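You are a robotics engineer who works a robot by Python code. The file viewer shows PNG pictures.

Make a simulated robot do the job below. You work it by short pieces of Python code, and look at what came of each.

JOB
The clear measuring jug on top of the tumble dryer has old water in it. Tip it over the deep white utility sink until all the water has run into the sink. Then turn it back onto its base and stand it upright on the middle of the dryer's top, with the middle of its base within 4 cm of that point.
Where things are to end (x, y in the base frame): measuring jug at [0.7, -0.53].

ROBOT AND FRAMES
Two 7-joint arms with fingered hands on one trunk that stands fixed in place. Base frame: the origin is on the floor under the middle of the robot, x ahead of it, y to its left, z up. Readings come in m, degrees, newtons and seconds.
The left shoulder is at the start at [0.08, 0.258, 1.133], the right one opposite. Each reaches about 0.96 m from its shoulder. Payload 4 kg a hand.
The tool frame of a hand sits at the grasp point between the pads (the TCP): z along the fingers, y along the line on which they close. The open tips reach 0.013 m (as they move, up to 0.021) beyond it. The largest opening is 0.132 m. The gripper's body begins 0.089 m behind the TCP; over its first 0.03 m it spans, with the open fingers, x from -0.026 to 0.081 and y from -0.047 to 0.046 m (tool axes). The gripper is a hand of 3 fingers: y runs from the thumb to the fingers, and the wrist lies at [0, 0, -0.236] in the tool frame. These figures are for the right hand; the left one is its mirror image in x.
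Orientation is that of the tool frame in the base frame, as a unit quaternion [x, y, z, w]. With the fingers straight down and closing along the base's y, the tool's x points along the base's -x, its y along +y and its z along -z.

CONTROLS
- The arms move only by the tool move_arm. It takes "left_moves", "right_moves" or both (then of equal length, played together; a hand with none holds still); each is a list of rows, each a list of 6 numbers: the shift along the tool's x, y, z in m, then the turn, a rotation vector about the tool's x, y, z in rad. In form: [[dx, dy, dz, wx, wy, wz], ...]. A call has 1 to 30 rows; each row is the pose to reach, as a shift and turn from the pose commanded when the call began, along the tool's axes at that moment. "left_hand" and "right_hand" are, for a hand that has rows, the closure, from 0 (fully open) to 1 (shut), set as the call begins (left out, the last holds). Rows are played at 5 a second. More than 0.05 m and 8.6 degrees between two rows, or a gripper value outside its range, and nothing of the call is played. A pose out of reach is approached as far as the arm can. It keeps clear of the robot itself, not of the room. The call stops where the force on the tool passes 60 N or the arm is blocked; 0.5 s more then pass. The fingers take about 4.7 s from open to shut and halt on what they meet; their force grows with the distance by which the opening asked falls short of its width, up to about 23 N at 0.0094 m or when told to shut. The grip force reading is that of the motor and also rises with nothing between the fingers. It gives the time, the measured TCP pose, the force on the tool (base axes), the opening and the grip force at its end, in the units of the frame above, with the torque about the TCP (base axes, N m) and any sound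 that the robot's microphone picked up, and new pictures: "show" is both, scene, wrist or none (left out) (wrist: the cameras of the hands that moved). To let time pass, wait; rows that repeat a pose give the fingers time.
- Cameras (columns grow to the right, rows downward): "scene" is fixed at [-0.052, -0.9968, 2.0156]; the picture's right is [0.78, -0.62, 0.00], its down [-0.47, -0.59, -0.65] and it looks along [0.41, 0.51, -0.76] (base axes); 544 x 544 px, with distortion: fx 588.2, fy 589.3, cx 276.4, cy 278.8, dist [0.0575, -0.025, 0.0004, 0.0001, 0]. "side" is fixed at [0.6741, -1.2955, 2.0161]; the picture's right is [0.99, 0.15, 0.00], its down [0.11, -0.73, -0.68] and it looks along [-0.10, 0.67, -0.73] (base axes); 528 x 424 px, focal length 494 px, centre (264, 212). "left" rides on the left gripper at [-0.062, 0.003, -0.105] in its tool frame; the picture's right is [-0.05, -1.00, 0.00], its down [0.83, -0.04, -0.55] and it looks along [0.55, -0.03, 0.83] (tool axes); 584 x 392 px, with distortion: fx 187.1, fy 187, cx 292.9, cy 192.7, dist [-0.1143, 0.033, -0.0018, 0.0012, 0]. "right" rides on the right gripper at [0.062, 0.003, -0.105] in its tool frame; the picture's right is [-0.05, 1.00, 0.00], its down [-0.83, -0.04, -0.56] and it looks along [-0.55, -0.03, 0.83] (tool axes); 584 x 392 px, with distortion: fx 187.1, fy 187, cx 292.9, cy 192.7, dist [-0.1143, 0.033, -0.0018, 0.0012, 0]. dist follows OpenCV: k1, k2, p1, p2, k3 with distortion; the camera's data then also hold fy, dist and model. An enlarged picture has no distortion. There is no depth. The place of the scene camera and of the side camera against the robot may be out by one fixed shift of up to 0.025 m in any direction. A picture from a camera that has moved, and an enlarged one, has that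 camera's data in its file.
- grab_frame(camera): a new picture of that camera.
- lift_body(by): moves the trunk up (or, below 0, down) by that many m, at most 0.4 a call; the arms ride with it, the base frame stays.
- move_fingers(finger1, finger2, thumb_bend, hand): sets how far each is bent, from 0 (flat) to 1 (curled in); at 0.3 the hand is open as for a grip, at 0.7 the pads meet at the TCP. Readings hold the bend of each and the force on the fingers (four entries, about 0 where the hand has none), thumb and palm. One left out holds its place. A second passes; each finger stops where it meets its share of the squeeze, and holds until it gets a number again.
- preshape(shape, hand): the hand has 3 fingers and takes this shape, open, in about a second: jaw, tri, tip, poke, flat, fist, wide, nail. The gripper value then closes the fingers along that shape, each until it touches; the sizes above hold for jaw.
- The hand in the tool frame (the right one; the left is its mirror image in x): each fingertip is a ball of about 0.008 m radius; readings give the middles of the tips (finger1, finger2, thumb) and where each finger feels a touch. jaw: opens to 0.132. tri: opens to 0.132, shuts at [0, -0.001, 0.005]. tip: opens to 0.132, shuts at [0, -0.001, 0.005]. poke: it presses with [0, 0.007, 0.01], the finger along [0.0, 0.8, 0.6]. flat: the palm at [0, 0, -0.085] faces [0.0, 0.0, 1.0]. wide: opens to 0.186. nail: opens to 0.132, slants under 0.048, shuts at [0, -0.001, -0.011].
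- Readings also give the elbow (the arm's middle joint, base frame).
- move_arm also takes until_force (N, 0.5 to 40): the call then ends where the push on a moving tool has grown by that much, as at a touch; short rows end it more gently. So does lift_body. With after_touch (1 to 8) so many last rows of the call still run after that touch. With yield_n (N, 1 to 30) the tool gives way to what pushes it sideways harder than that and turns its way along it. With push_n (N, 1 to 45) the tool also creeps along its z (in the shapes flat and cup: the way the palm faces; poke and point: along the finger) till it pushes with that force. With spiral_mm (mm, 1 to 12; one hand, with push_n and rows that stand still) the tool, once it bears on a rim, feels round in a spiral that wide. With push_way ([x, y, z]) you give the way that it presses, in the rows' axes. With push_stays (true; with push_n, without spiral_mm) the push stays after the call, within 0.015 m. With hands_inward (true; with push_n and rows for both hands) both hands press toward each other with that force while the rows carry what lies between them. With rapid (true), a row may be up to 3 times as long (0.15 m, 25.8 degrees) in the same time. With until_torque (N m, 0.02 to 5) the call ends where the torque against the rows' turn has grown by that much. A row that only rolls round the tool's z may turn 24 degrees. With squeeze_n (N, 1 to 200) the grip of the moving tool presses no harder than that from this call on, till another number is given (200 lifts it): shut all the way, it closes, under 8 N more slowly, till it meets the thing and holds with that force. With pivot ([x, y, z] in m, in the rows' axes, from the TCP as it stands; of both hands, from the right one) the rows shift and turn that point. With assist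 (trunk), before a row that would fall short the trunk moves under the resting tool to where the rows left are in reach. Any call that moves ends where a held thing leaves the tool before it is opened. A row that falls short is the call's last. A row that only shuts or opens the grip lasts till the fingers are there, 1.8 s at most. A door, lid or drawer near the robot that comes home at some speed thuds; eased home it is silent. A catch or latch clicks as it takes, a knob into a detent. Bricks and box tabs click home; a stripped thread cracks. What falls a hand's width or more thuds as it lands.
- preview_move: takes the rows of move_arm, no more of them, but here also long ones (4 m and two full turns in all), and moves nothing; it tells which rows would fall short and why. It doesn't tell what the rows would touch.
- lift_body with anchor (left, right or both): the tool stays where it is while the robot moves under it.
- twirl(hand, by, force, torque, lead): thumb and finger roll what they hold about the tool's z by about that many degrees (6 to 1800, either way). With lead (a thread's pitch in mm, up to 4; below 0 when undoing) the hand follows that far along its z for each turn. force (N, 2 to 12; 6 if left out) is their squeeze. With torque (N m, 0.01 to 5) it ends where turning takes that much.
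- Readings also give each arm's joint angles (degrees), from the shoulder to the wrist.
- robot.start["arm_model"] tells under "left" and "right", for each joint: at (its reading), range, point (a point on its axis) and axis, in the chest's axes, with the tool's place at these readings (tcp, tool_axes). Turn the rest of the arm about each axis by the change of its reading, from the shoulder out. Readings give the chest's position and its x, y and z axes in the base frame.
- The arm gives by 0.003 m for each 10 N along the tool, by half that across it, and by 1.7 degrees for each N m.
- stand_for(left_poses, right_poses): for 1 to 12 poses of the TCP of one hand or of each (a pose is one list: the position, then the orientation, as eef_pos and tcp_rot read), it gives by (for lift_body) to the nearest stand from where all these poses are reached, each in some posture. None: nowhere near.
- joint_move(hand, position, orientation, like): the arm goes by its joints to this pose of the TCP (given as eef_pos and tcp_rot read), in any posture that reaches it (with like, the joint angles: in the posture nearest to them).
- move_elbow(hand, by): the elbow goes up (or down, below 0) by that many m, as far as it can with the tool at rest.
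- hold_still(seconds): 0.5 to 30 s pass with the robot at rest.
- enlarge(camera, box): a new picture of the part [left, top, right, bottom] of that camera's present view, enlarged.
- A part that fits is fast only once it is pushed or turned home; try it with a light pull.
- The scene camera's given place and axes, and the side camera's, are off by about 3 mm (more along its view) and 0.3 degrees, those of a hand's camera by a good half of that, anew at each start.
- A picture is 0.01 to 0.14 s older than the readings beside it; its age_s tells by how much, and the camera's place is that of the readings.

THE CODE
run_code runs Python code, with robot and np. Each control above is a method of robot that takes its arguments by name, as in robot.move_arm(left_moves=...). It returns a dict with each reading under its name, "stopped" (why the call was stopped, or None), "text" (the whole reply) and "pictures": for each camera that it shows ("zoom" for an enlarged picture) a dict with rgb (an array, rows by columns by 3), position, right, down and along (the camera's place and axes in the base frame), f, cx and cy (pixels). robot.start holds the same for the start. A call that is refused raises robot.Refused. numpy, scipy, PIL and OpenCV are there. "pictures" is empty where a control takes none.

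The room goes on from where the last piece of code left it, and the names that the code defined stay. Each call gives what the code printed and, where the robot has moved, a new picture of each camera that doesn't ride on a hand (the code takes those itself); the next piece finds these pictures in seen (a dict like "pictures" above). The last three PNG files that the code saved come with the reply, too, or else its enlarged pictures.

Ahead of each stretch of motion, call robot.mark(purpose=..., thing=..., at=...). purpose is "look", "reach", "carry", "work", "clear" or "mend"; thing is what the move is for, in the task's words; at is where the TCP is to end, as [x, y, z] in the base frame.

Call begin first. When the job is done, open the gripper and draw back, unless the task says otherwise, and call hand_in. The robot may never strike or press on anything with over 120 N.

Request:
begin()

```text
The code runs in /workdir/runs/start0.
time: 0.0
left_eef_pos: [0.4901, -0.0014, 1.1586]
left_tcp_rot: [0.0, 1.0, 0.001, -0.001]
left_force: [-0.1, 0.0, -0.3]
left_wrist_torque: [-0.01, -0.01, -0.01]
left_width: 0.1321
left_grip_force: 0.0
left_shape: jaw
left_bend: [0.3, 0.3, 0.3]
left_finger forces: [0.0, 0.1, 0.0, 0.0, 0.0, 0.0]
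left_fingertips: [[-0.0119, 0.0743, 0.0053], [0.0119, 0.0742, 0.0054], [0.0006, -0.0756, 0.0047]]
left_joint angles: [117.6, 16.4, -70.6, 80.5, -78.2, 115.2, -20.7]
left_elbow: [0.3974, 0.3242, 1.2322]
right_eef_pos: [0.3711, -0.468, 1.1905]
right_tcp_rot: [0.0, 1.0, 0.001, 0.0]
right_force: [0.9, -0.4, -0.6]
right_wrist_torque: [-0.02, 0.02, 0.01]
right_width: 0.1318
right_grip_force: 0.1
right_shape: jaw
right_bend: [0.3, 0.3, 0.3]
right_finger forces: [0.0, 0.0, 0.0, 0.1, 0.0, 0.0]
right_fingertips: [[0.0126, 0.0738, 0.005], [-0.0123, 0.0732, 0.0053], [0.0002, -0.0749, 0.0038]]
right_joint angles: [40.5, 123.1, -6.5, 102.0, -55.0, 106.1, 96.8]
right_elbow: [0.0216, -0.5467, 1.3087]
trunk travel left (down, up): [-0.173, 0.288]
chest position: [0.0461, -0.0012, 1.1411]
chest axes: [[0.9766, 0.0004, -0.2149], [0.0, 1.0, 0.0017], [0.2149, -0.0017, 0.9766]]
at 0 s; pictures: scene, side
```

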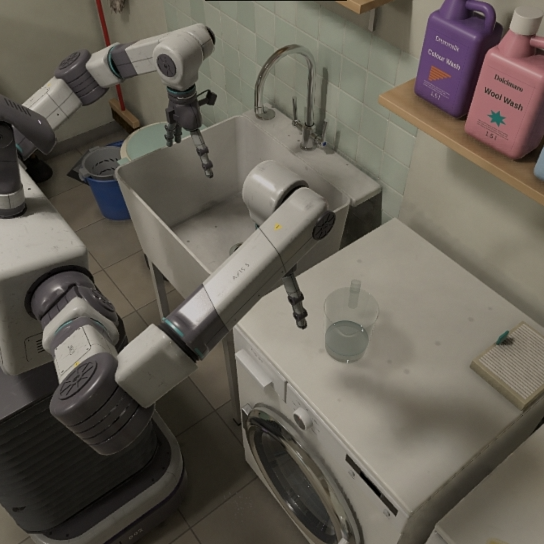

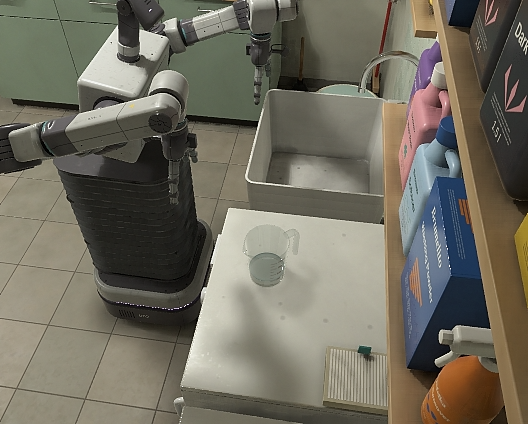

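```python
from PIL import Image
import cv2
print(robot.start.keys())
print(robot.start['arm_model'])
for k,v in robot.start['pictures'].items(): print(k,{a:b for a,b in v.items() if a!='rgb'})
z1=robot.enlarge(camera='scene',box=[305,270,405,370])
z2=robot.enlarge(camera='side',box=[225,210,315,300])
for z in (z1,z2):
    print({a:b for a,b in z['pictures']['zoom'].items() if a!='rgb'}, z['pictures']['zoom']['rgb'].shape)
r=robot.grab_frame(camera='right')
Image.fromarray(z1['pictures']['zoom']['rgb']).save('z1.png')
Image.fromarray(z2['pictures']['zoom']['rgb']).save('z2.png')
Image.fromarray(r['pictures']['right']['rgb']).save('r.png')
```

```text
dict_keys(['stopped', 'text', 'time', 'left_eef_pos', 'left_tcp_rot', 'left_force', 'left_wrist_torque', 'left_width', 'left_grip_force', 'left_shape', 'left_bend', 'left_finger forces', 'left_fingertips', 'left_joint angles', 'left_elbow', 'right_eef_pos', 'right_tcp_rot', 'right_force', 'right_wrist_torque', 'right_width', 'right_grip_force', 'right_shape', 'right_bend', 'right_finger forces', 'right_fingertips', 'right_joint angles', 'right_elbow', 'trunk travel left (down, up)', 'chest position', 'chest axes', 'pictures', 'arm_model'])
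{'left': {'at': [117.62, 16.42, -70.61, 80.53, -78.19, 115.22, -20.7], 'range': [[-66.0, 170.0], [-23.0, 147.0], [-147.0, 147.0], [2.0, 144.0], [-164.0, 164.0], [-115.0, 115.0], [-172.0, 172.0]], 'point': [[0.0356, 0.1866, -0.0001], [0.0356, 0.2601, -0.0002], [0.1221, 0.289, 0.0454], [0.3263, 0.3278, 0.165], [0.3783, 0.2406, 0.2348], [0.3743, 0.0035, 0.3451], [0.3863, 0.0034, 0.2914]], 'axis': [[-0.0004, -1.0, 0.0017], [-0.467, 0.0017, 0.8843], [-0.8483, -0.2832, -0.4475], [0.5234, -0.3199, -0.7898], [-0.219, 0.8452, -0.4875], [0.9132, 0.3536, 0.2028], [-0.2177, 0.0025, 0.976]], 'slides': [False, False, False, False, False, False, False], 'tcp': [0.4257, 0.0029, 0.1144], 'tool_axes': [[-0.976, -0.0001, -0.2177], [0.0004, 1.0, -0.0024], [0.2177, -0.0025, -0.976]]}, 'right': {'at': [40.5, 123.14, -6.47, 101.99, -55.0, 106.09, 96.77], 'range': [[-66.0, 170.0], [-23.0, 147.0], [-147.0, 147.0], [2.0, 144.0], [-164.0, 164.0], [-115.0, 115.0], [-172.0, 172.0]], 'point': [[0.0355, -0.1827, 0.0005], [0.0354, -0.2562, 0.0007], [-0.0009, -0.3415, 0.043], [-0.0601, -0.5423, 0.16], [0.038, -0.5549, 0.2336], [0.2511, -0.4613, 0.3528], [0.2631, -0.4614, 0.2991]], 'axis': [[-0.0004, -1.0, 0.0017], [-0.7579, -0.0008, -0.6523], [-0.3569, -0.8365, 0.4157], [-0.4571, 0.5445, 0.7032], [0.871, 0.1141, 0.4778], [-0.1148, 0.993, -0.0279], [0.2175, -0.0023, -0.9761]], 'slides': [False, False, False, False, False, False, False], 'tcp': [0.3025, -0.4618, 0.1221], 'tool_axes': [[-0.9761, -0.0002, -0.2175], [0.0003, 1.0, -0.0023], [0.2175, -0.0023, -0.9761]]}}
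scene {'position': array([-0.052 , -0.9968,  2.0156]), 'right': array([ 0.784 , -0.6207,  0.    ]), 'down': array([-0.4701, -0.5938, -0.6529]), 'along': array([ 0.4053,  0.5119, -0.7574]), 'f': 588.2, 'cx': 276.4, 'cy': 278.8, 'fy': 589.3, 'dist': array([ 0.0575, -0.025 ,  0.0004,  0.0001,  0.    ]), 'model': 'radial', 'age_s': 0.079}
right {'position': array([ 0.3109, -0.4633,  1.2959]), 'right': array([0.0524, 0.9987, 0.0014]), 'down': array([ 0.8317, -0.0445,  0.5536]), 'along': array([ 0.5529, -0.0278, -0.8328]), 'f': 187.1, 'cx': 292.9, 'cy': 192.7, 'fy': 187.0, 'dist': array([-0.1143,  0.033 , -0.0018,  0.0012,  0.    ]), 'model': 'radial', 'age_s': 0.05}
left {'position': array([0.5525, 0.0029, 1.2634]), 'right': array([ 0.0525, -0.9986, -0.0024]), 'down': array([-0.8296, -0.0449,  0.5567]), 'along': array([-0.5559, -0.0272, -0.8308]), 'f': 187.1, 'cx': 292.9, 'cy': 192.7, 'fy': 187.0, 'dist': array([-0.1143,  0.033 , -0.0018,  0.0012,  0.    ]), 'model': 'radial', 'age_s': 0.031}
side {'position': array([ 0.6741, -1.2955,  2.0161]), 'right': array([0.9891, 0.1474, 0.    ]), 'down': array([ 0.1083, -0.7268, -0.6783]), 'along': array([-0.1   ,  0.6709, -0.7348]), 'f': 494.3, 'cx': 264.0, 'cy': 212.0, 'age_s': 0.055}
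{'position': array([-0.052 , -0.9968,  2.0156]), 'right': array([ 0.784 , -0.6207,  0.    ]), 'down': array([-0.4701, -0.5938, -0.6529]), 'along': array([ 0.4053,  0.5119, -0.7574]), 'f': 3209.8, 'cx': -155.9, 'cy': 48.1, 'age_s': 0.079} (544, 544, 3)
{'position': array([ 0.6741, -1.2955,  2.0161]), 'right': array([0.9891, 0.1474, 0.    ]), 'down': array([ 0.1083, -0.7268, -0.6783]), 'along': array([-0.1   ,  0.6709, -0.7348]), 'f': 2328.8, 'cx': 235.7, 'cy': 9.4, 'age_s': 0.055} (424, 528, 3)
at 0 s; pictures: z1.png, z2.png, r.png
```

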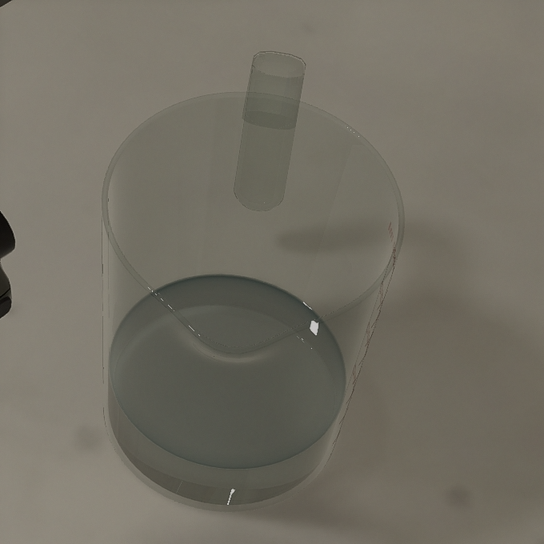

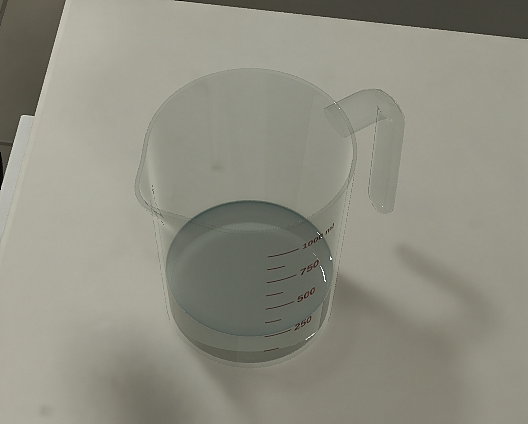

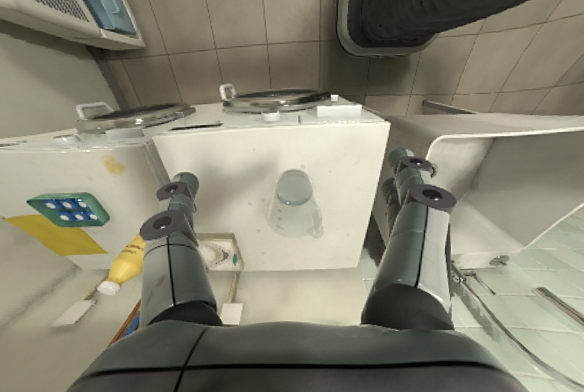

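```python
from scipy.spatial.transform import Rotation as Rot
from scipy.optimize import least_squares
np.set_printoptions(precision=4,suppress=True)
def ray(c,u,v):
    f=c['f'];fy=c.get('fy',f)
    if 'dist' in c:
        K=np.array([[f,0,c['cx']],[0,fy,c['cy']],[0,0,1]])
        x,y=cv2.undistortPointsIter(np.array([[[u,v]]],float),K,np.array(c['dist'],float),None,None,(3,100,1e-9))[0,0]
    else: x,y=(u-c['cx'])/f,(v-c['cy'])/fy
    d=np.array(c['along'])+x*np.array(c['right'])+y*np.array(c['down'])
    return np.array(c['position']),d/np.linalg.norm(d)
def proj(c,P):
    P=np.atleast_2d(P)-np.array(c['position'])
    Q=np.stack([P@np.array(c['right']),P@np.array(c['down']),P@np.array(c['along'])],1)
    f=c['f'];fy=c.get('fy',f)
    K=np.array([[f,0,c['cx']],[0,fy,c['cy']],[0,0,1]])
    return cv2.projectPoints(Q,np.zeros(3),np.zeros(3),K,np.array(c.get('dist',np.zeros(5)),float))[0][:,0]
def onz(c,u,v,z):
    o,d=ray(c,u,v);return o+d*(z-o[2])/d[2]
def tri(*obs):
    A=np.zeros((3,3));b=np.zeros(3)
    for c,u,v in obs:
        o,d=ray(c,u,v);M=np.eye(3)-np.outer(d,d);A+=M;b+=M@o
    p=np.linalg.solve(A,b)
    return p,[round(float(np.linalg.norm(np.cross(p-ray(c,u,v)[0],ray(c,u,v)[1]))),4) for c,u,v in obs]
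S=robot.start['pictures']; sc=S['scene'];sd=S['side'];rc=r['pictures']['right']
Z1=z1['pictures']['zoom'];Z2=z2['pictures']['zoom']
print('spout',tri((Z1,228,353),(Z2,138,197)))
print('handle bottom',tri((Z1,259,195),(Z2,383,202)))
print('water centre',tri((Z1,227,370),(Z2,249,268)))
print('dryer front-left corner',tri((sc,237,320),(sd,227,209)),tri((sc,237,320),(sd,227,209),(rc,389,122)))
z3=robot.enlarge(camera='right',box=[240,160,360,250]);Z3=z3['pictures']['zoom']
Image.fromarray(Z3['rgb']).save('z3.png')
Image.fromarray(sc['rgb']).resize((1088,1088),Image.LANCZOS).save('sc.png')
Image.fromarray(sd['rgb']).resize((1056,848),Image.LANCZOS).save('sd.png')
```

```text
spout (array([ 0.505 , -0.5284,  1.0137]), [0.0022, 0.0022])
handle bottom (array([ 0.6338, -0.4245,  0.9038]), [0.001, 0.001])
water centre (array([ 0.5605, -0.4832,  0.901 ]), [0.0011, 0.0011])
dryer front-left corner (array([ 0.4021, -0.2692,  0.8815]), [0.0041, 0.0041]) (array([ 0.4051, -0.2636,  0.8801]), [0.0083, 0.0026, 0.0089])
at 0 s; pictures: z3.png, sc.png, sd.png
```

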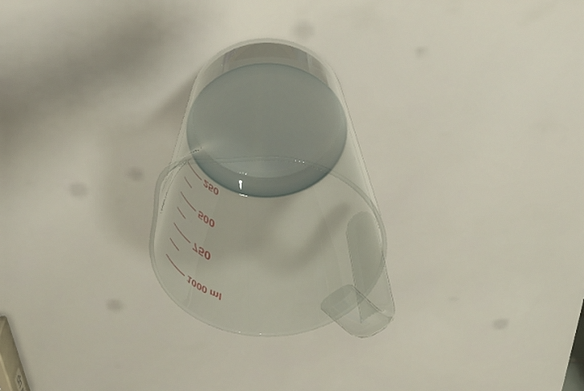

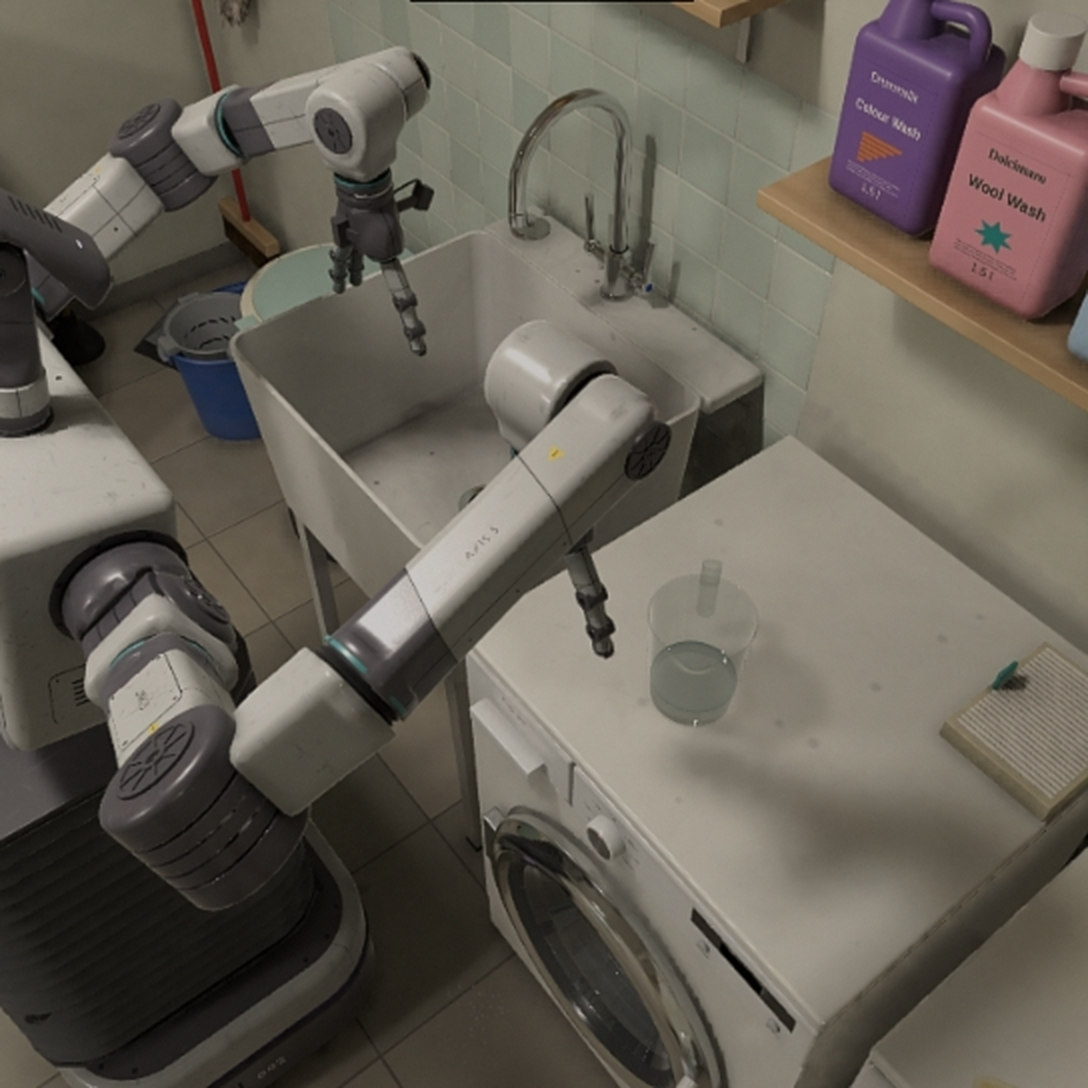

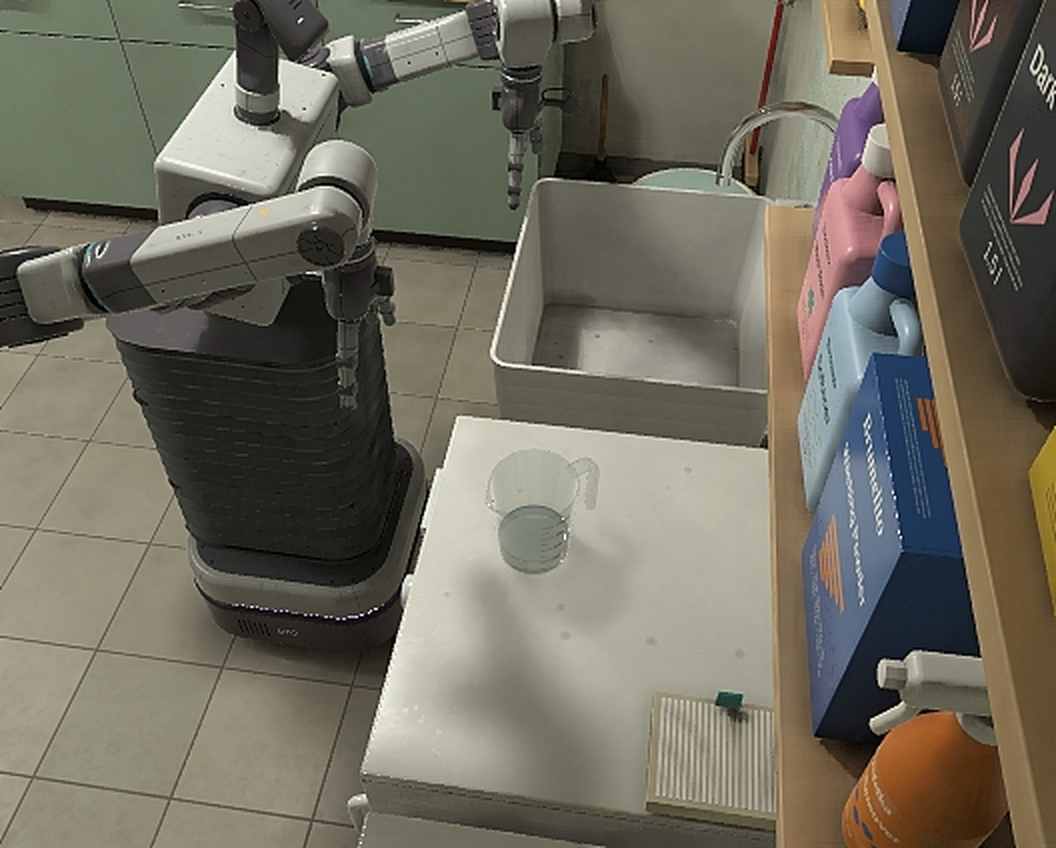

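```python
st=robot.start
def pose(rr,h='right'): return np.array(rr[h+'_eef_pos']),Rot.from_quat(rr[h+'_tcp_rot'])
tips={}
for h in ('left','right'):
    p,R=pose(st,h);tips[h]=p+R.apply(st[h+'_fingertips'])
print(tips)
ims=[];ZT={}
for cam,c in (('scene',sc),('side',sd)):
    for h in ('left','right'):
        u,v=proj(c,tips[h][2])[0]
        z=robot.enlarge(camera=cam,box=[int(u-35),int(v-45),int(u+35),int(v+25)])['pictures']['zoom']
        ZT[cam,h]=z
        im=z['rgb'].copy()
        for t in tips[h]:
            q=proj(z,t)[0];rad=0.008*z['f']/((t-z['position'])@z['along'])
            cv2.circle(im,(int(q[0]),int(q[1])),int(rad),(255,0,0),1);print(cam,h,q,rad)
        ims.append(im)
Image.fromarray(np.hstack(ims[:2])).save('a.png');Image.fromarray(np.hstack(ims[2:])).save('b.png')
Image.fromarray(S['left']['rgb']).resize((1168,784),Image.LANCZOS).save('l.png')
```

```text
{'left': array([[ 0.502 ,  0.0729,  1.1534],
       [ 0.4782,  0.0728,  1.1534],
       [ 0.4895, -0.077 ,  1.1538]]), 'right': array([[ 0.3585, -0.3942,  1.1856],
       [ 0.3834, -0.3948,  1.1853],
       [ 0.3709, -0.5429,  1.1866]])}
scene left [33.7199 92.2164] 25.722878333775625
scene left [-31.523 121.441] 25.898380403946682
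scene left [272.6247 349.8744] 27.294242982487813
scene right [-159.3518   -7.2399] 33.18297039370343
scene right [-75.6301 -52.7517] 32.88456121832266
scene right [278.1935 353.4435] 35.49165765582175
side left [336.1477 109.9246] 15.265126969694872
side left [291.178  106.4422] 15.24228373999844
side left [270.0102 273.3569] 16.299248386099688
side right [329.9774  18.4353] 19.217223290376285
side right [388.1285  25.8179] 19.258488675947884
side right [266.4762 276.149 ] 20.923871040034985
at 0 s; pictures: a.png, b.png, l.png
```

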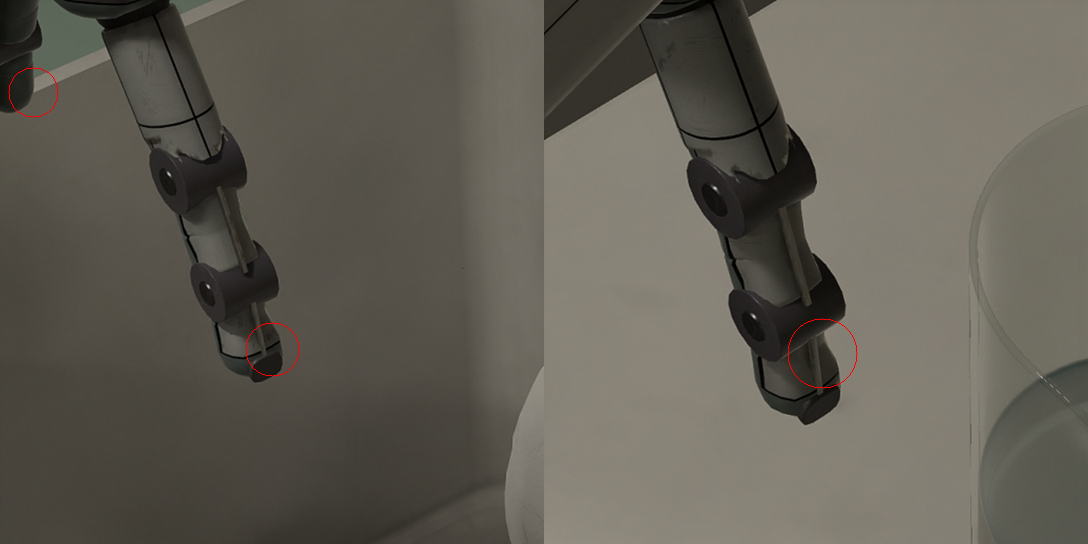

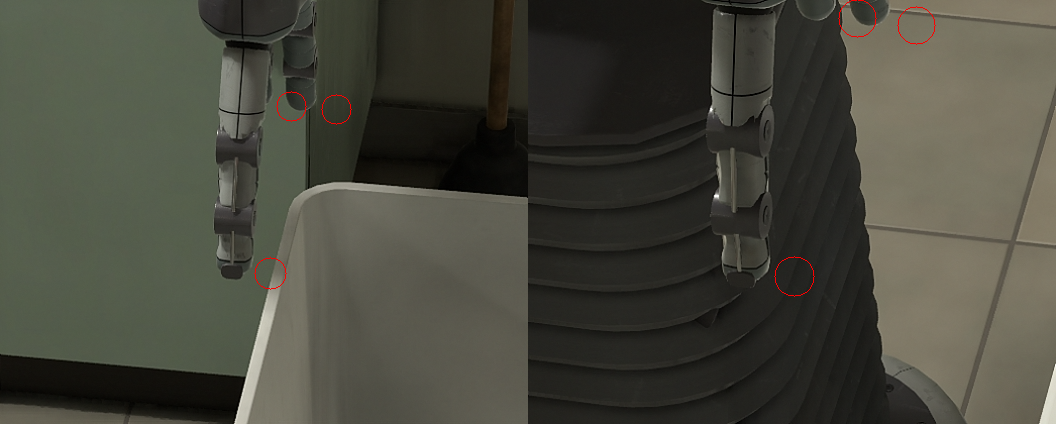

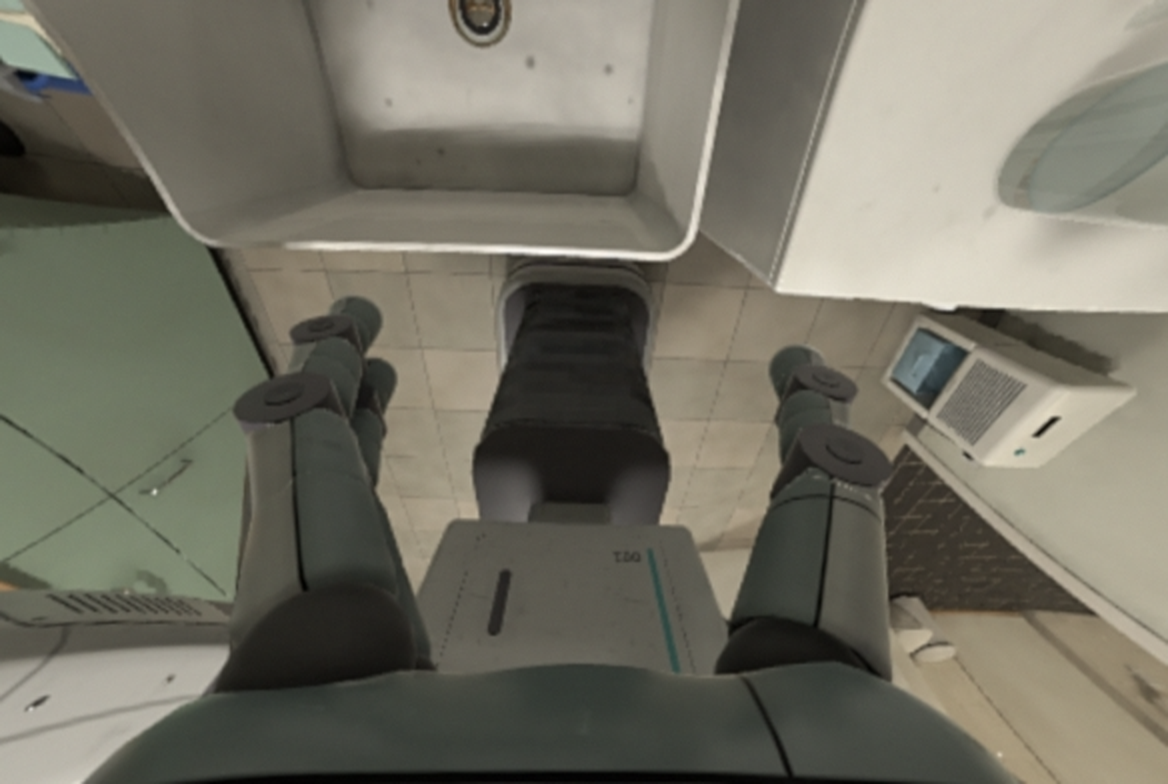

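```python
obs=[('scene','left',2,250,347),('scene','left',0,9,87),('scene','right',2,254,381),
('side','left',2,235,258),('side','left',0,300,94),('side','right',2,218,262),('side','right',1,341,6),('side','right',0,287,1)]
def adj(c,s,w=np.zeros(3)):
    d=dict(c);R=Rot.from_rotvec(w);d['position']=np.array(c['position'])+s
    for k in('right','down','along'):d[k]=R.apply(c[k])
    return d
rim1=[(103,190),(113,155),(140,122),(175,101),(215,92),(315,106),(355,131),(388,170),(404,220),(398,258),(372,297),(340,318),(112,238),(130,266)]
rim2=[(150,125),(170,95),(205,74),(250,68),(290,76),(320,93),(357,145),(350,182),(325,211),(290,226)]
rim3=[(150,240),(160,280),(190,313),(230,331),(270,336),(310,331),(386,245),(375,208),(345,177)]
wat1=[(110,365),(125,320),(165,286),(219,274),(270,284),(320,320),(346,378),(335,420),(295,455),(235,468),(180,456),(130,420)]
wat2=[(166,268),(180,229),(215,205),(247,200),(290,210),(333,268),(320,305),(285,330),(250,336),(205,325),(176,299)]
wat3=[(187,128),(198,93),(230,69),(265,63),(305,71),(335,95),(346,128),(335,162),(305,187),(265,197),(225,187),(196,160)]
base1=[(108,430),(130,472),(170,499),(220,510),(270,502),(310,478)]
base2=[(175,327),(200,353),(248,367),(290,358),(318,335)]
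base3=[(200,73),(230,47),(267,39),(305,48),(332,70)]
def cams(x):
    s=x[:3]
    f1=lambda c:adj(c,s+x[3:6],x[6:9]); f2=lambda c:adj(c,s+x[9:12],x[12:15]); f3=lambda c:adj(c,x[15:18],x[18:21])
    return f1,f2,f3
def res(x):
    f1,f2,f3=cams(x);out=[]
    for cam,h,i,u,v in obs:
        c=(f1 if cam=='scene' else f2)(ZT[cam,h]);o,d=ray(c,u,v)
        out+=list(np.cross(tips[h][i]-o,d)/0.0012)
    cx,cy,zr,rr,zw,rw,zb,rb=x[21:29]
    for c,pr,pw,pb in((f1(Z1),rim1,wat1,base1),(f2(Z2),rim2,wat2,base2),(f3(Z3),rim3,wat3,base3)):
        for pts,z,r_ in((pr,zr,rr),(pw,zw,rw),(pb,zb,rb)):
            for u,v in pts:
                p=onz(c,u,v,z);out.append((np.hypot(p[0]-cx,p[1]-cy)-r_)/0.001)
    out+=list(x[:3]/0.02)+list(x[3:6]/0.003)+list(x[6:9]/0.005)+list(x[9:12]/0.003)+list(x[12:15]/0.005)+list(x[15:18]/0.002)+list(x[18:21]/0.003)
    return out
x0=np.r_[np.zeros(21),0.575,-0.48,1.01,0.06,0.9,0.05,0.86,0.05]
sol=least_squares(res,x0,x_scale=0.001);X=sol.x
print(X[:21].reshape(-1,3),X[21:],sol.cost,np.abs(sol.fun).max())
F1,F2,F3=cams(X)
print('spout',tri((F1(Z1),228,353),(F2(Z2),137,197),(F3(Z3),163,170)))
print('handle bottom',tri((F1(Z1),259,195),(F2(Z2),383,202),(F3(Z3),360,218)))
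print('handle top',tri((F1(Z1),279,70),(F2(Z2),388,106),(F3(Z3),375,318)))
SC,SD,RC=F1(sc),F2(sd),F3(rc);LC=S['left']
print('dryer FL',tri((SD,228,208.5),(RC,389,122),(LC,388,145)))
zt=X[27]
for n,c,u,v in[('FL',SD,228,208.5),('FR',SD,181,385),('BL',SC,395,218),('FR',SC,410,513),('filter',SC,470,367),('filter',SD,323,403),('filter',SD,326,348),('filter',SC,524,409)]: print(n,onz(c,u,v,zt))
print('sink near right',tri((SD,247,179),(LC,344,127),(RC,432,140)))
print('sink near left',tri((SD,268,91),(SC,116,171),(LC,100,121)))
print('tap outlet',tri((SD,362,91),(SC,259,113)))
print('shelf corner',tri((SD,383,103),(SC,379,96)))
```

```text
[[ 0.0154  0.0066 -0.0106]
 [ 0.0005  0.0026 -0.0027]
 [-0.0016 -0.0015  0.0038]
 [-0.0002 -0.0025  0.0025]
 [-0.0012 -0.0023 -0.0004]
 [-0.002   0.0006  0.0021]
 [ 0.0006  0.0003  0.0003]] [ 0.578  -0.4724  0.9952  0.0597  0.8838  0.0496  0.8507  0.049 ] 26.526598519879446 2.5434669024113967
spout (array([ 0.5215, -0.5187,  0.9977]), [0.0009, 0.0007, 0.0002])
handle bottom (array([ 0.6516, -0.4123,  0.8831]), [0.0013, 0.0006, 0.0018])
handle top (array([ 0.6499, -0.4137,  0.974 ]), [0.0007, 0.0013, 0.0006])
dryer FL (array([ 0.4181, -0.2318,  0.8402]), [0.0019, 0.0021, 0.001])
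FL [ 0.4189 -0.2395  0.8507]
FR [ 0.4208 -0.8267  0.8507]
BL [ 0.983  -0.2374  0.8507]
FR [ 0.4157 -0.8296  0.8507]
filter [ 0.7625 -0.6884  0.8507]
filter [ 0.7617 -0.8196  0.8507]
filter [ 0.7599 -0.6783  0.8507]
filter [ 0.7705 -0.8274  0.8507]
sink near right (array([ 0.4591, -0.1126,  0.86  ]), [0.0052, 0.0031, 0.0074])
sink near left (array([0.4548, 0.421 , 0.8632]), [0.0037, 0.0033, 0.0065])
tap outlet (array([0.8066, 0.1613, 1.0605]), [0.0038, 0.0038])
shelf corner (array([ 0.8298, -0.2426,  1.2987]), [0.0003, 0.0003])
at 0 s; pictures: none, as the robot has not moved
```

```python
def onx(c,u,v,x):
    o,d=ray(c,u,v);return o+d*(x-o[0])/d[0]
for h,pts in(('left',[(140,15),(198,172),(235,283),(250,347)]),('right',[(140,5),(207,182),(243,311),(254,381)])):
    p,R=pose(st,h)
    print(h,[R.inv().apply(onx(F1(ZT['scene',h]),u,v,p[0])-p) for u,v in pts])
a=robot.enlarge(camera='scene',box=[135,75,245,185])['pictures']['zoom']
b=robot.enlarge(camera='side',box=[130,110,230,210])['pictures']['zoom']
c=robot.enlarge(camera='right',box=[110,120,490,380])['pictures']['zoom']
Image.fromarray(cv2.convertScaleAbs(a['rgb'],alpha=1.8)).resize((1088,1088),Image.LANCZOS).save('a.png')
Image.fromarray(cv2.convertScaleAbs(b['rgb'],alpha=1.8)).resize((1056,848),Image.LANCZOS).save('b.png')
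Image.fromarray(c['rgb']).resize((1168,784),Image.LANCZOS).save('c.png')
ZA,ZB,ZC=a,b,c
```

```text
left [array([ 0.0002, -0.0342, -0.086 ]), array([ 0.0001, -0.0567, -0.0459]), array([ 0.    , -0.0707, -0.0154]), array([-0.    , -0.0754,  0.0048])]
right [array([ 0.    , -0.0319, -0.083 ]), array([-0.    , -0.0558, -0.0468]), array([ 0.    , -0.0696, -0.0154]), array([ 0.    , -0.0745,  0.0051])]
at 0 s; pictures: a.png, b.png, c.png
```

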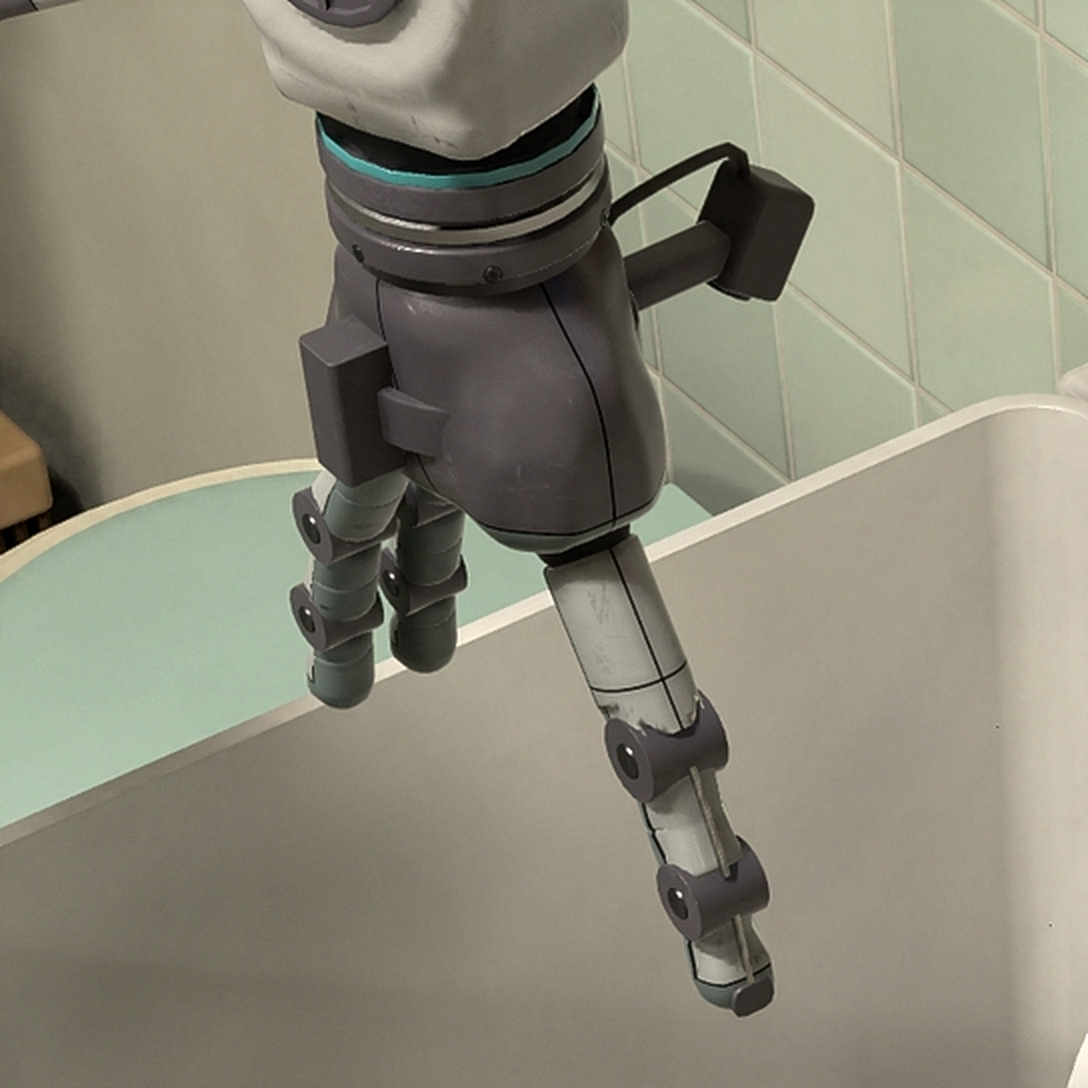

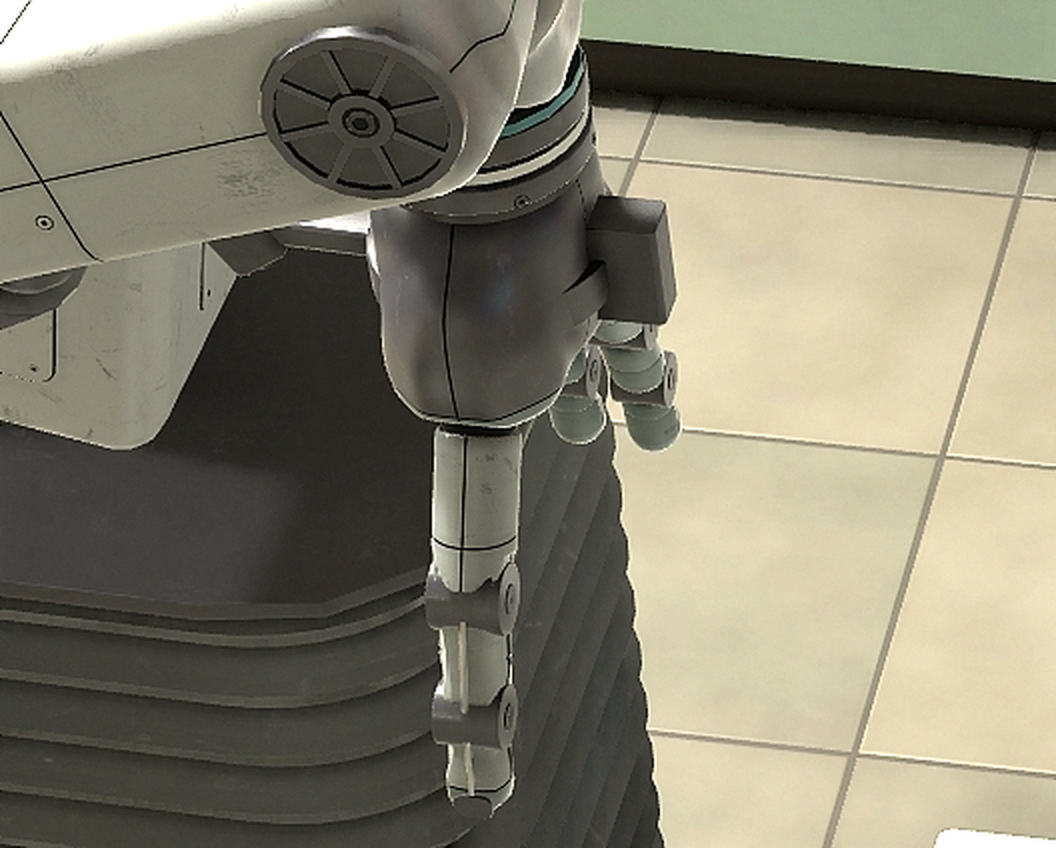

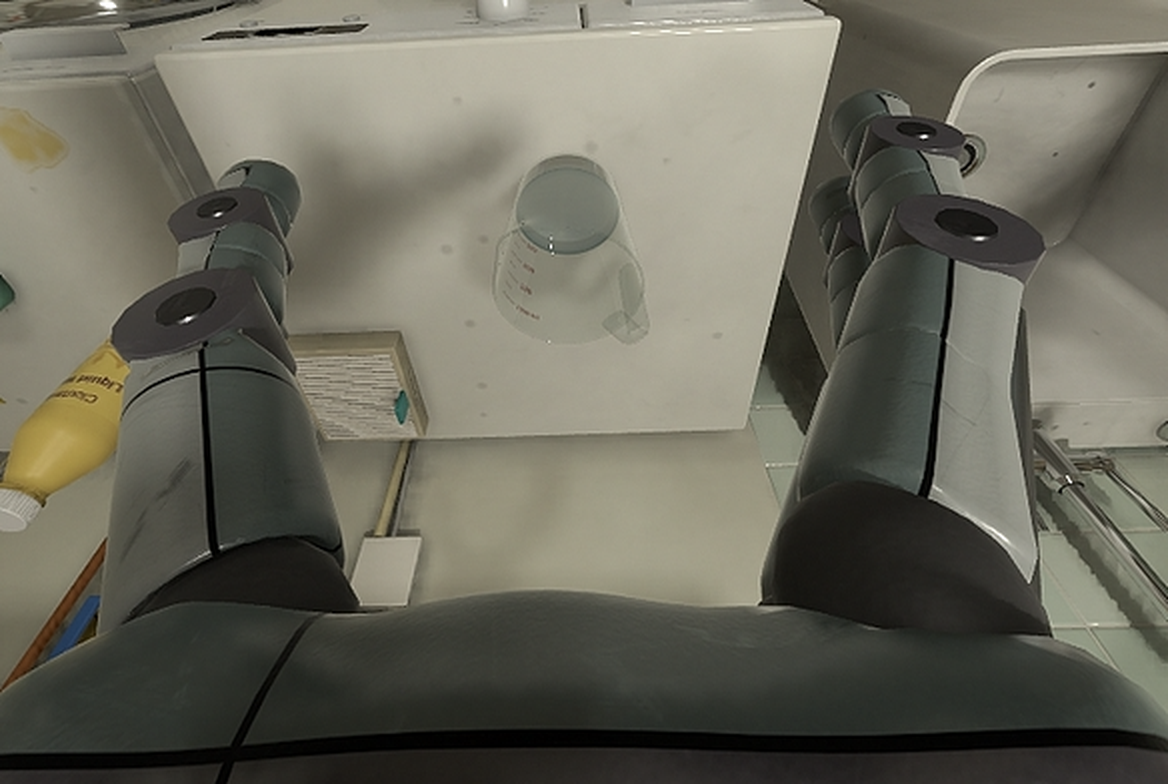

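```python
AM=st['arm_model']
def fk(q,h='right',rr=None):
    rr=rr or st
    m=AM[h];C=np.array(rr['chest axes']).T;cp=np.array(rr['chest position'])
    R=np.eye(3);t=np.zeros(3);pts=[];ax=[]
    for i in range(7):
        p=np.array(m['point'][i]);a=np.array(m['axis'][i])
        pts.append(cp+C@(R@p+t));ax.append(C@R@a)
        Ri=Rot.from_rotvec(a*np.radians(q[i]-m['at'][i])).as_matrix()
        t=R@(p-Ri@p)+t;R=R@Ri
    return cp+C@(R@np.array(m['tcp'])+t),Rot.from_matrix(C@R@np.array(m['tool_axes']).T),np.array(pts),np.array(ax)
print(fk(st['right_joint angles'])[0],fk(st['right_joint angles'])[2])
def track(q,path,h='right',rr=None):
    q=np.array(q,float);out=[]
    for p,R in path:
        for it in range(30):
            P,Q,pts,ax=fk(q,h,rr)
            e=np.r_[p-P,0.2*(R*Q.inv()).as_rotvec()]
            if np.linalg.norm(e)<1e-4:break
            J=np.vstack([np.cross(ax,P-pts).T,0.2*ax.T])
            q+=np.degrees(J.T@np.linalg.solve(J@J.T+1e-4*np.eye(6),e))*0.6
            rg=np.array(AM[h]['range']);q=np.clip(q,rg[:,0],rg[:,1])
        out.append((q.copy(),np.linalg.norm(e),pts))
    return out
def handR(az,pitch,camup=False):
    a,p=np.radians([az,pitch])
    z=np.array([np.cos(a)*np.cos(p),np.sin(a)*np.cos(p),-np.sin(p)]);y=np.array([-np.sin(a),np.cos(a),0])*(-1 if camup else 1)
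    return Rot.from_matrix(np.stack([np.cross(y,z),y,z],1))
def rows(p0,R0,path): return [list(map(float,np.r_[R0.inv().apply(p-p0),(R0.inv()*R).as_rotvec()])) for p,R in path]
def slerp(Ra,Rb,s): return Ra*Rot.from_rotvec((Ra.inv()*Rb).as_rotvec()*s)
def ss(t): t=np.clip(t,0,1);return t*t*(3-2*t)
def bez(P,s):
    P=[np.array(p,float) for p in P]
    while len(P)>1:P=[a+(b-a)*s for a,b in zip(P,P[1:])]
    return P[0]
def steps(p0,R0,path):
    L=[(p0,R0)]+path
    return max(np.linalg.norm(b[0]-a[0]) for a,b in zip(L,L[1:])),max(np.degrees((a[1].inv()*b[1]).magnitude()) for a,b in zip(L,L[1:]))
JB=np.array([0.578,-0.4724,0.851]);SPAZ=219.3
RJ0=Rot.from_euler('z',SPAZ,degrees=True)
AZ,PIT=-30,22
ah=np.array([np.cos(np.radians(AZ)),np.sin(np.radians(AZ)),0])
G=JB+[0,0,0.073]-0.003*ah
p0,R0=pose(st)
for camup in (False,True):
    RG=handR(AZ,PIT,camup)
    PRE=G-0.065*ah+[0,0,0.026]
    path=[(bez([p0,p0+[0.09,0.02,-0.03],PRE-0.03*ah+[0,0,0.06],PRE],s),slerp(R0,RG,s)) for s in np.linspace(0,1,9)[1:]]+[(G,RG)]
    tj=RJ0.inv().apply(G-JB);Rj=RJ0.inv()*RG
    SP=np.array([0.073,0,0.147])
    def pourpose(sp,az,th):
        RJ=Rot.from_euler('ZY',[az,th],degrees=True);return np.array(sp)+RJ.apply(tj-SP),RJ*Rj
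    pe,Re=pourpose([0.68,0.09,1.07],SPAZ+60,0)
    path+=[(bez([G,G+[0,0,0.1],[0.7,-0.2,1.0],pe],s),slerp(RG,Re,s)) for s in np.linspace(0,1,7)[1:]]
    path+=[pourpose([0.68,0.09,1.07-0.09*min(1,th/60)],SPAZ+60,th) for th in (20,40,60,80,100,120)]
    print('camup',camup)
    for (q,e,pts),(p,R) in zip(track(st['right_joint angles'],path),path): print(p.round(3),q.round(0),round(e,4),pts[3].round(2),pts[5].round(2))
    print(robot.preview_move(right_moves=rows(p0,R0,path))['text'])
```

```text
[ 0.3677 -0.4631  1.1942] [[ 0.0809 -0.1839  1.1336]
 [ 0.0808 -0.2574  1.1337]
 [ 0.0545 -0.3428  1.1827]
 [ 0.0219 -0.5439  1.3092]
 [ 0.1335 -0.5566  1.3599]
 [ 0.3673 -0.4631  1.4306]
 [ 0.3674 -0.4631  1.3756]]
camup False
[ 0.402 -0.46   1.174] [ 41. 122.  -7. 106. -60.  97. 102.] 0.0001 [ 0.02 -0.55  1.3 ] [ 0.37 -0.45  1.41]
[ 0.429 -0.453  1.149] [ 44. 120. -11. 111. -66.  87. 110.] 0.0001 [ 0.02 -0.55  1.29] [ 0.36 -0.43  1.37]
[ 0.451 -0.446  1.117] [ 48. 119. -15. 118. -74.  77. 118.] 0.0001 [ 0.01 -0.56  1.28] [ 0.35 -0.41  1.33]
[ 0.469 -0.44   1.082] [ 49. 119. -20. 126. -84.  67. 130.] 0.0 [ 0.01 -0.56  1.28] [ 0.35 -0.39  1.28]
[ 0.485 -0.436  1.045] [  46.  119.  -22.  132. -100.   60.  146.] 0.0 [ 0.02 -0.56  1.28] [ 0.34 -0.37  1.22]
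[ 0.498 -0.434  1.009] [  40.  115.  -22.  138. -120.   61.  165.] 0.0 [ 0.04 -0.57  1.26] [ 0.33 -0.35  1.16]
[ 0.509 -0.435  0.976] [  48.  103.  -35.  142. -143.   71.  172.] 0.0105 [ 0.07 -0.59  1.2 ] [ 0.33 -0.34  1.1 ]
[ 0.519 -0.438  0.95 ] [  55.   95.  -51.  143. -163.   77.  172.] 0.0406 [ 0.09 -0.6   1.15] [ 0.33 -0.33  1.04]
[ 0.575 -0.471  0.924] [  55.   90.  -53.  132. -164.   70.  172.] 0.0302 [ 0.11 -0.6   1.13] [ 0.38 -0.36  1.01]
[ 0.584 -0.449  0.964] [  59.   95.  -51.  133. -159.   59.  172.] 0.0051 [ 0.09 -0.6   1.15] [ 0.38 -0.37  1.05]
[ 0.606 -0.387  0.988] [  61.   90.  -49.  132. -153.   55.  164.] 0.0001 [ 0.11 -0.6   1.13] [ 0.39 -0.35  1.08]
[ 0.633 -0.29   0.999] [  63.   76.  -47.  130. -151.   58.  153.] 0.0001 [ 0.18 -0.58  1.09] [ 0.41 -0.29  1.09]
[ 0.658 -0.163  1.001] [  67.   57.  -51.  125. -153.   63.  145.] 0.0001 [ 0.26 -0.53  1.03] [ 0.44 -0.2   1.09]
[ 0.671 -0.011  0.999] [  72.   35.  -57.  115. -158.   65.  140.] 0.0001 [ 0.34 -0.43  1.  ] [ 0.46 -0.09  1.09]
[0.666 0.161 0.996] [  76.   13.  -63.   98. -161.   62.  137.] 0.0 [ 0.39 -0.31  1.  ] [0.48 0.05 1.08]
[0.662 0.181 0.995] [  69.   13.  -60.   99. -164.   50.  152.] 0.015 [ 0.37 -0.31  0.96] [0.47 0.05 1.05]
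[0.661 0.191 1.   ] [  50.    5.  -45.   99. -164.   38.  150.] 0.0374 [ 0.31 -0.27  0.88] [0.47 0.04 1.03]
[0.661 0.188 1.005] [  35.   -5.  -33.   95. -164.   22.  139.] 0.0018 [ 0.24 -0.21  0.83] [0.48 0.04 0.98]
[0.663 0.174 1.038] [  32.   -9.  -30.   94. -159.   11.  145.] 0.0001 [ 0.22 -0.19  0.83] [0.48 0.04 0.98]
[0.667 0.149 1.064] [  29.  -12.  -28.   92. -153.   -0.  152.] 0.0001 [ 0.21 -0.17  0.83] [0.48 0.04 0.97]
[0.673 0.117 1.079] [  27.  -15.  -26.   90. -147.  -10.  161.] 0.0001 [ 0.19 -0.16  0.83] [0.48 0.05 0.97]
right hand would fall short: row 8, 9, 14, 15, 16, 17, 18, 19, 20, 21 (row 8: joint 4, 7 at its end (1 is at the shoulder); short by 0.006 m and 3.0 degrees; another posture of the arm reaches the last pose; with assist the robot looks for a place from which the rows are in reach)
right fingertips at the last pose, as now bent (base frame): [[0.65, 0.093, 1.147], [0.661, 0.074, 1.139], [0.695, 0.16, 1.021]]
camup True
[ 0.402 -0.46   1.174] [ 27. 126.   3. 103. -62. 103.  84.] 0.0 [ 0.06 -0.53  1.34] [ 0.41 -0.42  1.41]
[ 0.429 -0.453  1.149] [ 19. 130.   8. 107. -69.  98.  74.] 0.0 [ 0.08 -0.52  1.36] [ 0.43 -0.36  1.37]
[ 0.451 -0.446  1.117] [ 13. 133.  11. 113. -77.  92.  66.] 0.0001 [ 0.11 -0.5   1.37] [ 0.43 -0.32  1.32]
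[ 0.469 -0.44   1.082] [  8. 136.  13. 120. -87.  86.  61.] 0.0001 [ 0.13 -0.49  1.38] [ 0.42 -0.29  1.26]
[ 0.485 -0.436  1.045] [   4.  139.   13.  127. -100.   80.   58.] 0.0001 [ 0.15 -0.48  1.39] [ 0.4  -0.27  1.19]
[ 0.498 -0.434  1.009] [  -2.  142.   11.  133. -115.   74.   57.] 0.0001 [ 0.18 -0.46  1.39] [ 0.37 -0.28  1.13]
[ 0.509 -0.435  0.976] [  -7.  145.    8.  138. -133.   71.   56.] 0.0001 [ 0.2  -0.45  1.39] [ 0.35 -0.29  1.08]
[ 0.519 -0.438  0.95 ] [ -11.  147.    1.  142. -153.   69.   55.] 0.0001 [ 0.22 -0.44  1.38] [ 0.33 -0.33  1.04]
[ 0.575 -0.471  0.924] [ -19.  145.    1.  130. -158.   64.   54.] 0.0 [ 0.25 -0.45  1.35] [ 0.39 -0.36  1.01]
[ 0.584 -0.449  0.964] [  -9.  147.   -3.  134. -163.   54.   53.] 0.0 [ 0.21 -0.45  1.39] [ 0.38 -0.37  1.05]
[ 0.606 -0.387  0.988] [  -7.  147.    2.  134. -164.   48.   49.] 0.0007 [ 0.2  -0.44  1.39] [ 0.39 -0.35  1.08]
[ 0.633 -0.29   0.999] [ -13.  147.   16.  131. -160.   46.   42.] 0.0001 [ 0.23 -0.44  1.38] [ 0.41 -0.29  1.09]
[ 0.658 -0.163  1.001] [ -26.  147.   36.  125. -154.   47.   29.] 0.0004 [ 0.28 -0.43  1.35] [ 0.44 -0.2   1.09]
[ 0.671 -0.011  0.999] [ -52.  147.   65.  113. -149.   51.    6.] 0.0207 [ 0.36 -0.42  1.25] [ 0.47 -0.1   1.09]
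[0.666 0.161 0.996] [ -66.  147.   83.  103. -151.   55.   -8.] 0.2079 [ 0.38 -0.42  1.19] [ 0.52 -0.07  1.12]
[0.662 0.181 0.995] [ -66.  147.   81.  105. -164.   50.   20.] 0.2147 [ 0.38 -0.42  1.19] [ 0.52 -0.08  1.1 ]
[0.661 0.191 1.   ] [ -66.  147.   76.  109. -164.   54.   57.] 0.2305 [ 0.38 -0.42  1.19] [ 0.5  -0.08  1.06]
[0.661 0.188 1.005] [ -66.  147.   67.  116. -164.   72.   90.] 0.3288 [ 0.38 -0.42  1.18] [ 0.45 -0.09  1.  ]
[0.663 0.174 1.038] [ -62.  147.   61.  121. -164.   91.  115.] 0.4005 [ 0.37 -0.42  1.2 ] [ 0.42 -0.11  0.99]
[0.667 0.149 1.064] [ -60.  147.   58.  123. -164.  108.  136.] 0.4418 [ 0.37 -0.42  1.21] [ 0.41 -0.12  0.99]
[0.673 0.117 1.079] [ -60.  147.   57.  120. -164.  115.  157.] 0.4437 [ 0.37 -0.42  1.21] [ 0.43 -0.12  0.99]
right hand would fall short: row 12, 13, 14, 15, 16, 17, 18, 19, 20, 21 (row 12: joint 1, 7 at its end (1 is at the shoulder); short by 0.004 m and 10.0 degrees; another posture of the arm reaches the last pose; with assist the robot looks for a place from which the rows are in reach)
right fingertips at the last pose, as now bent (base frame): [[0.702, 0.151, 1.019], [0.69, 0.17, 1.027], [0.654, 0.083, 1.143]]
at 0 s; pictures: scene, side
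```

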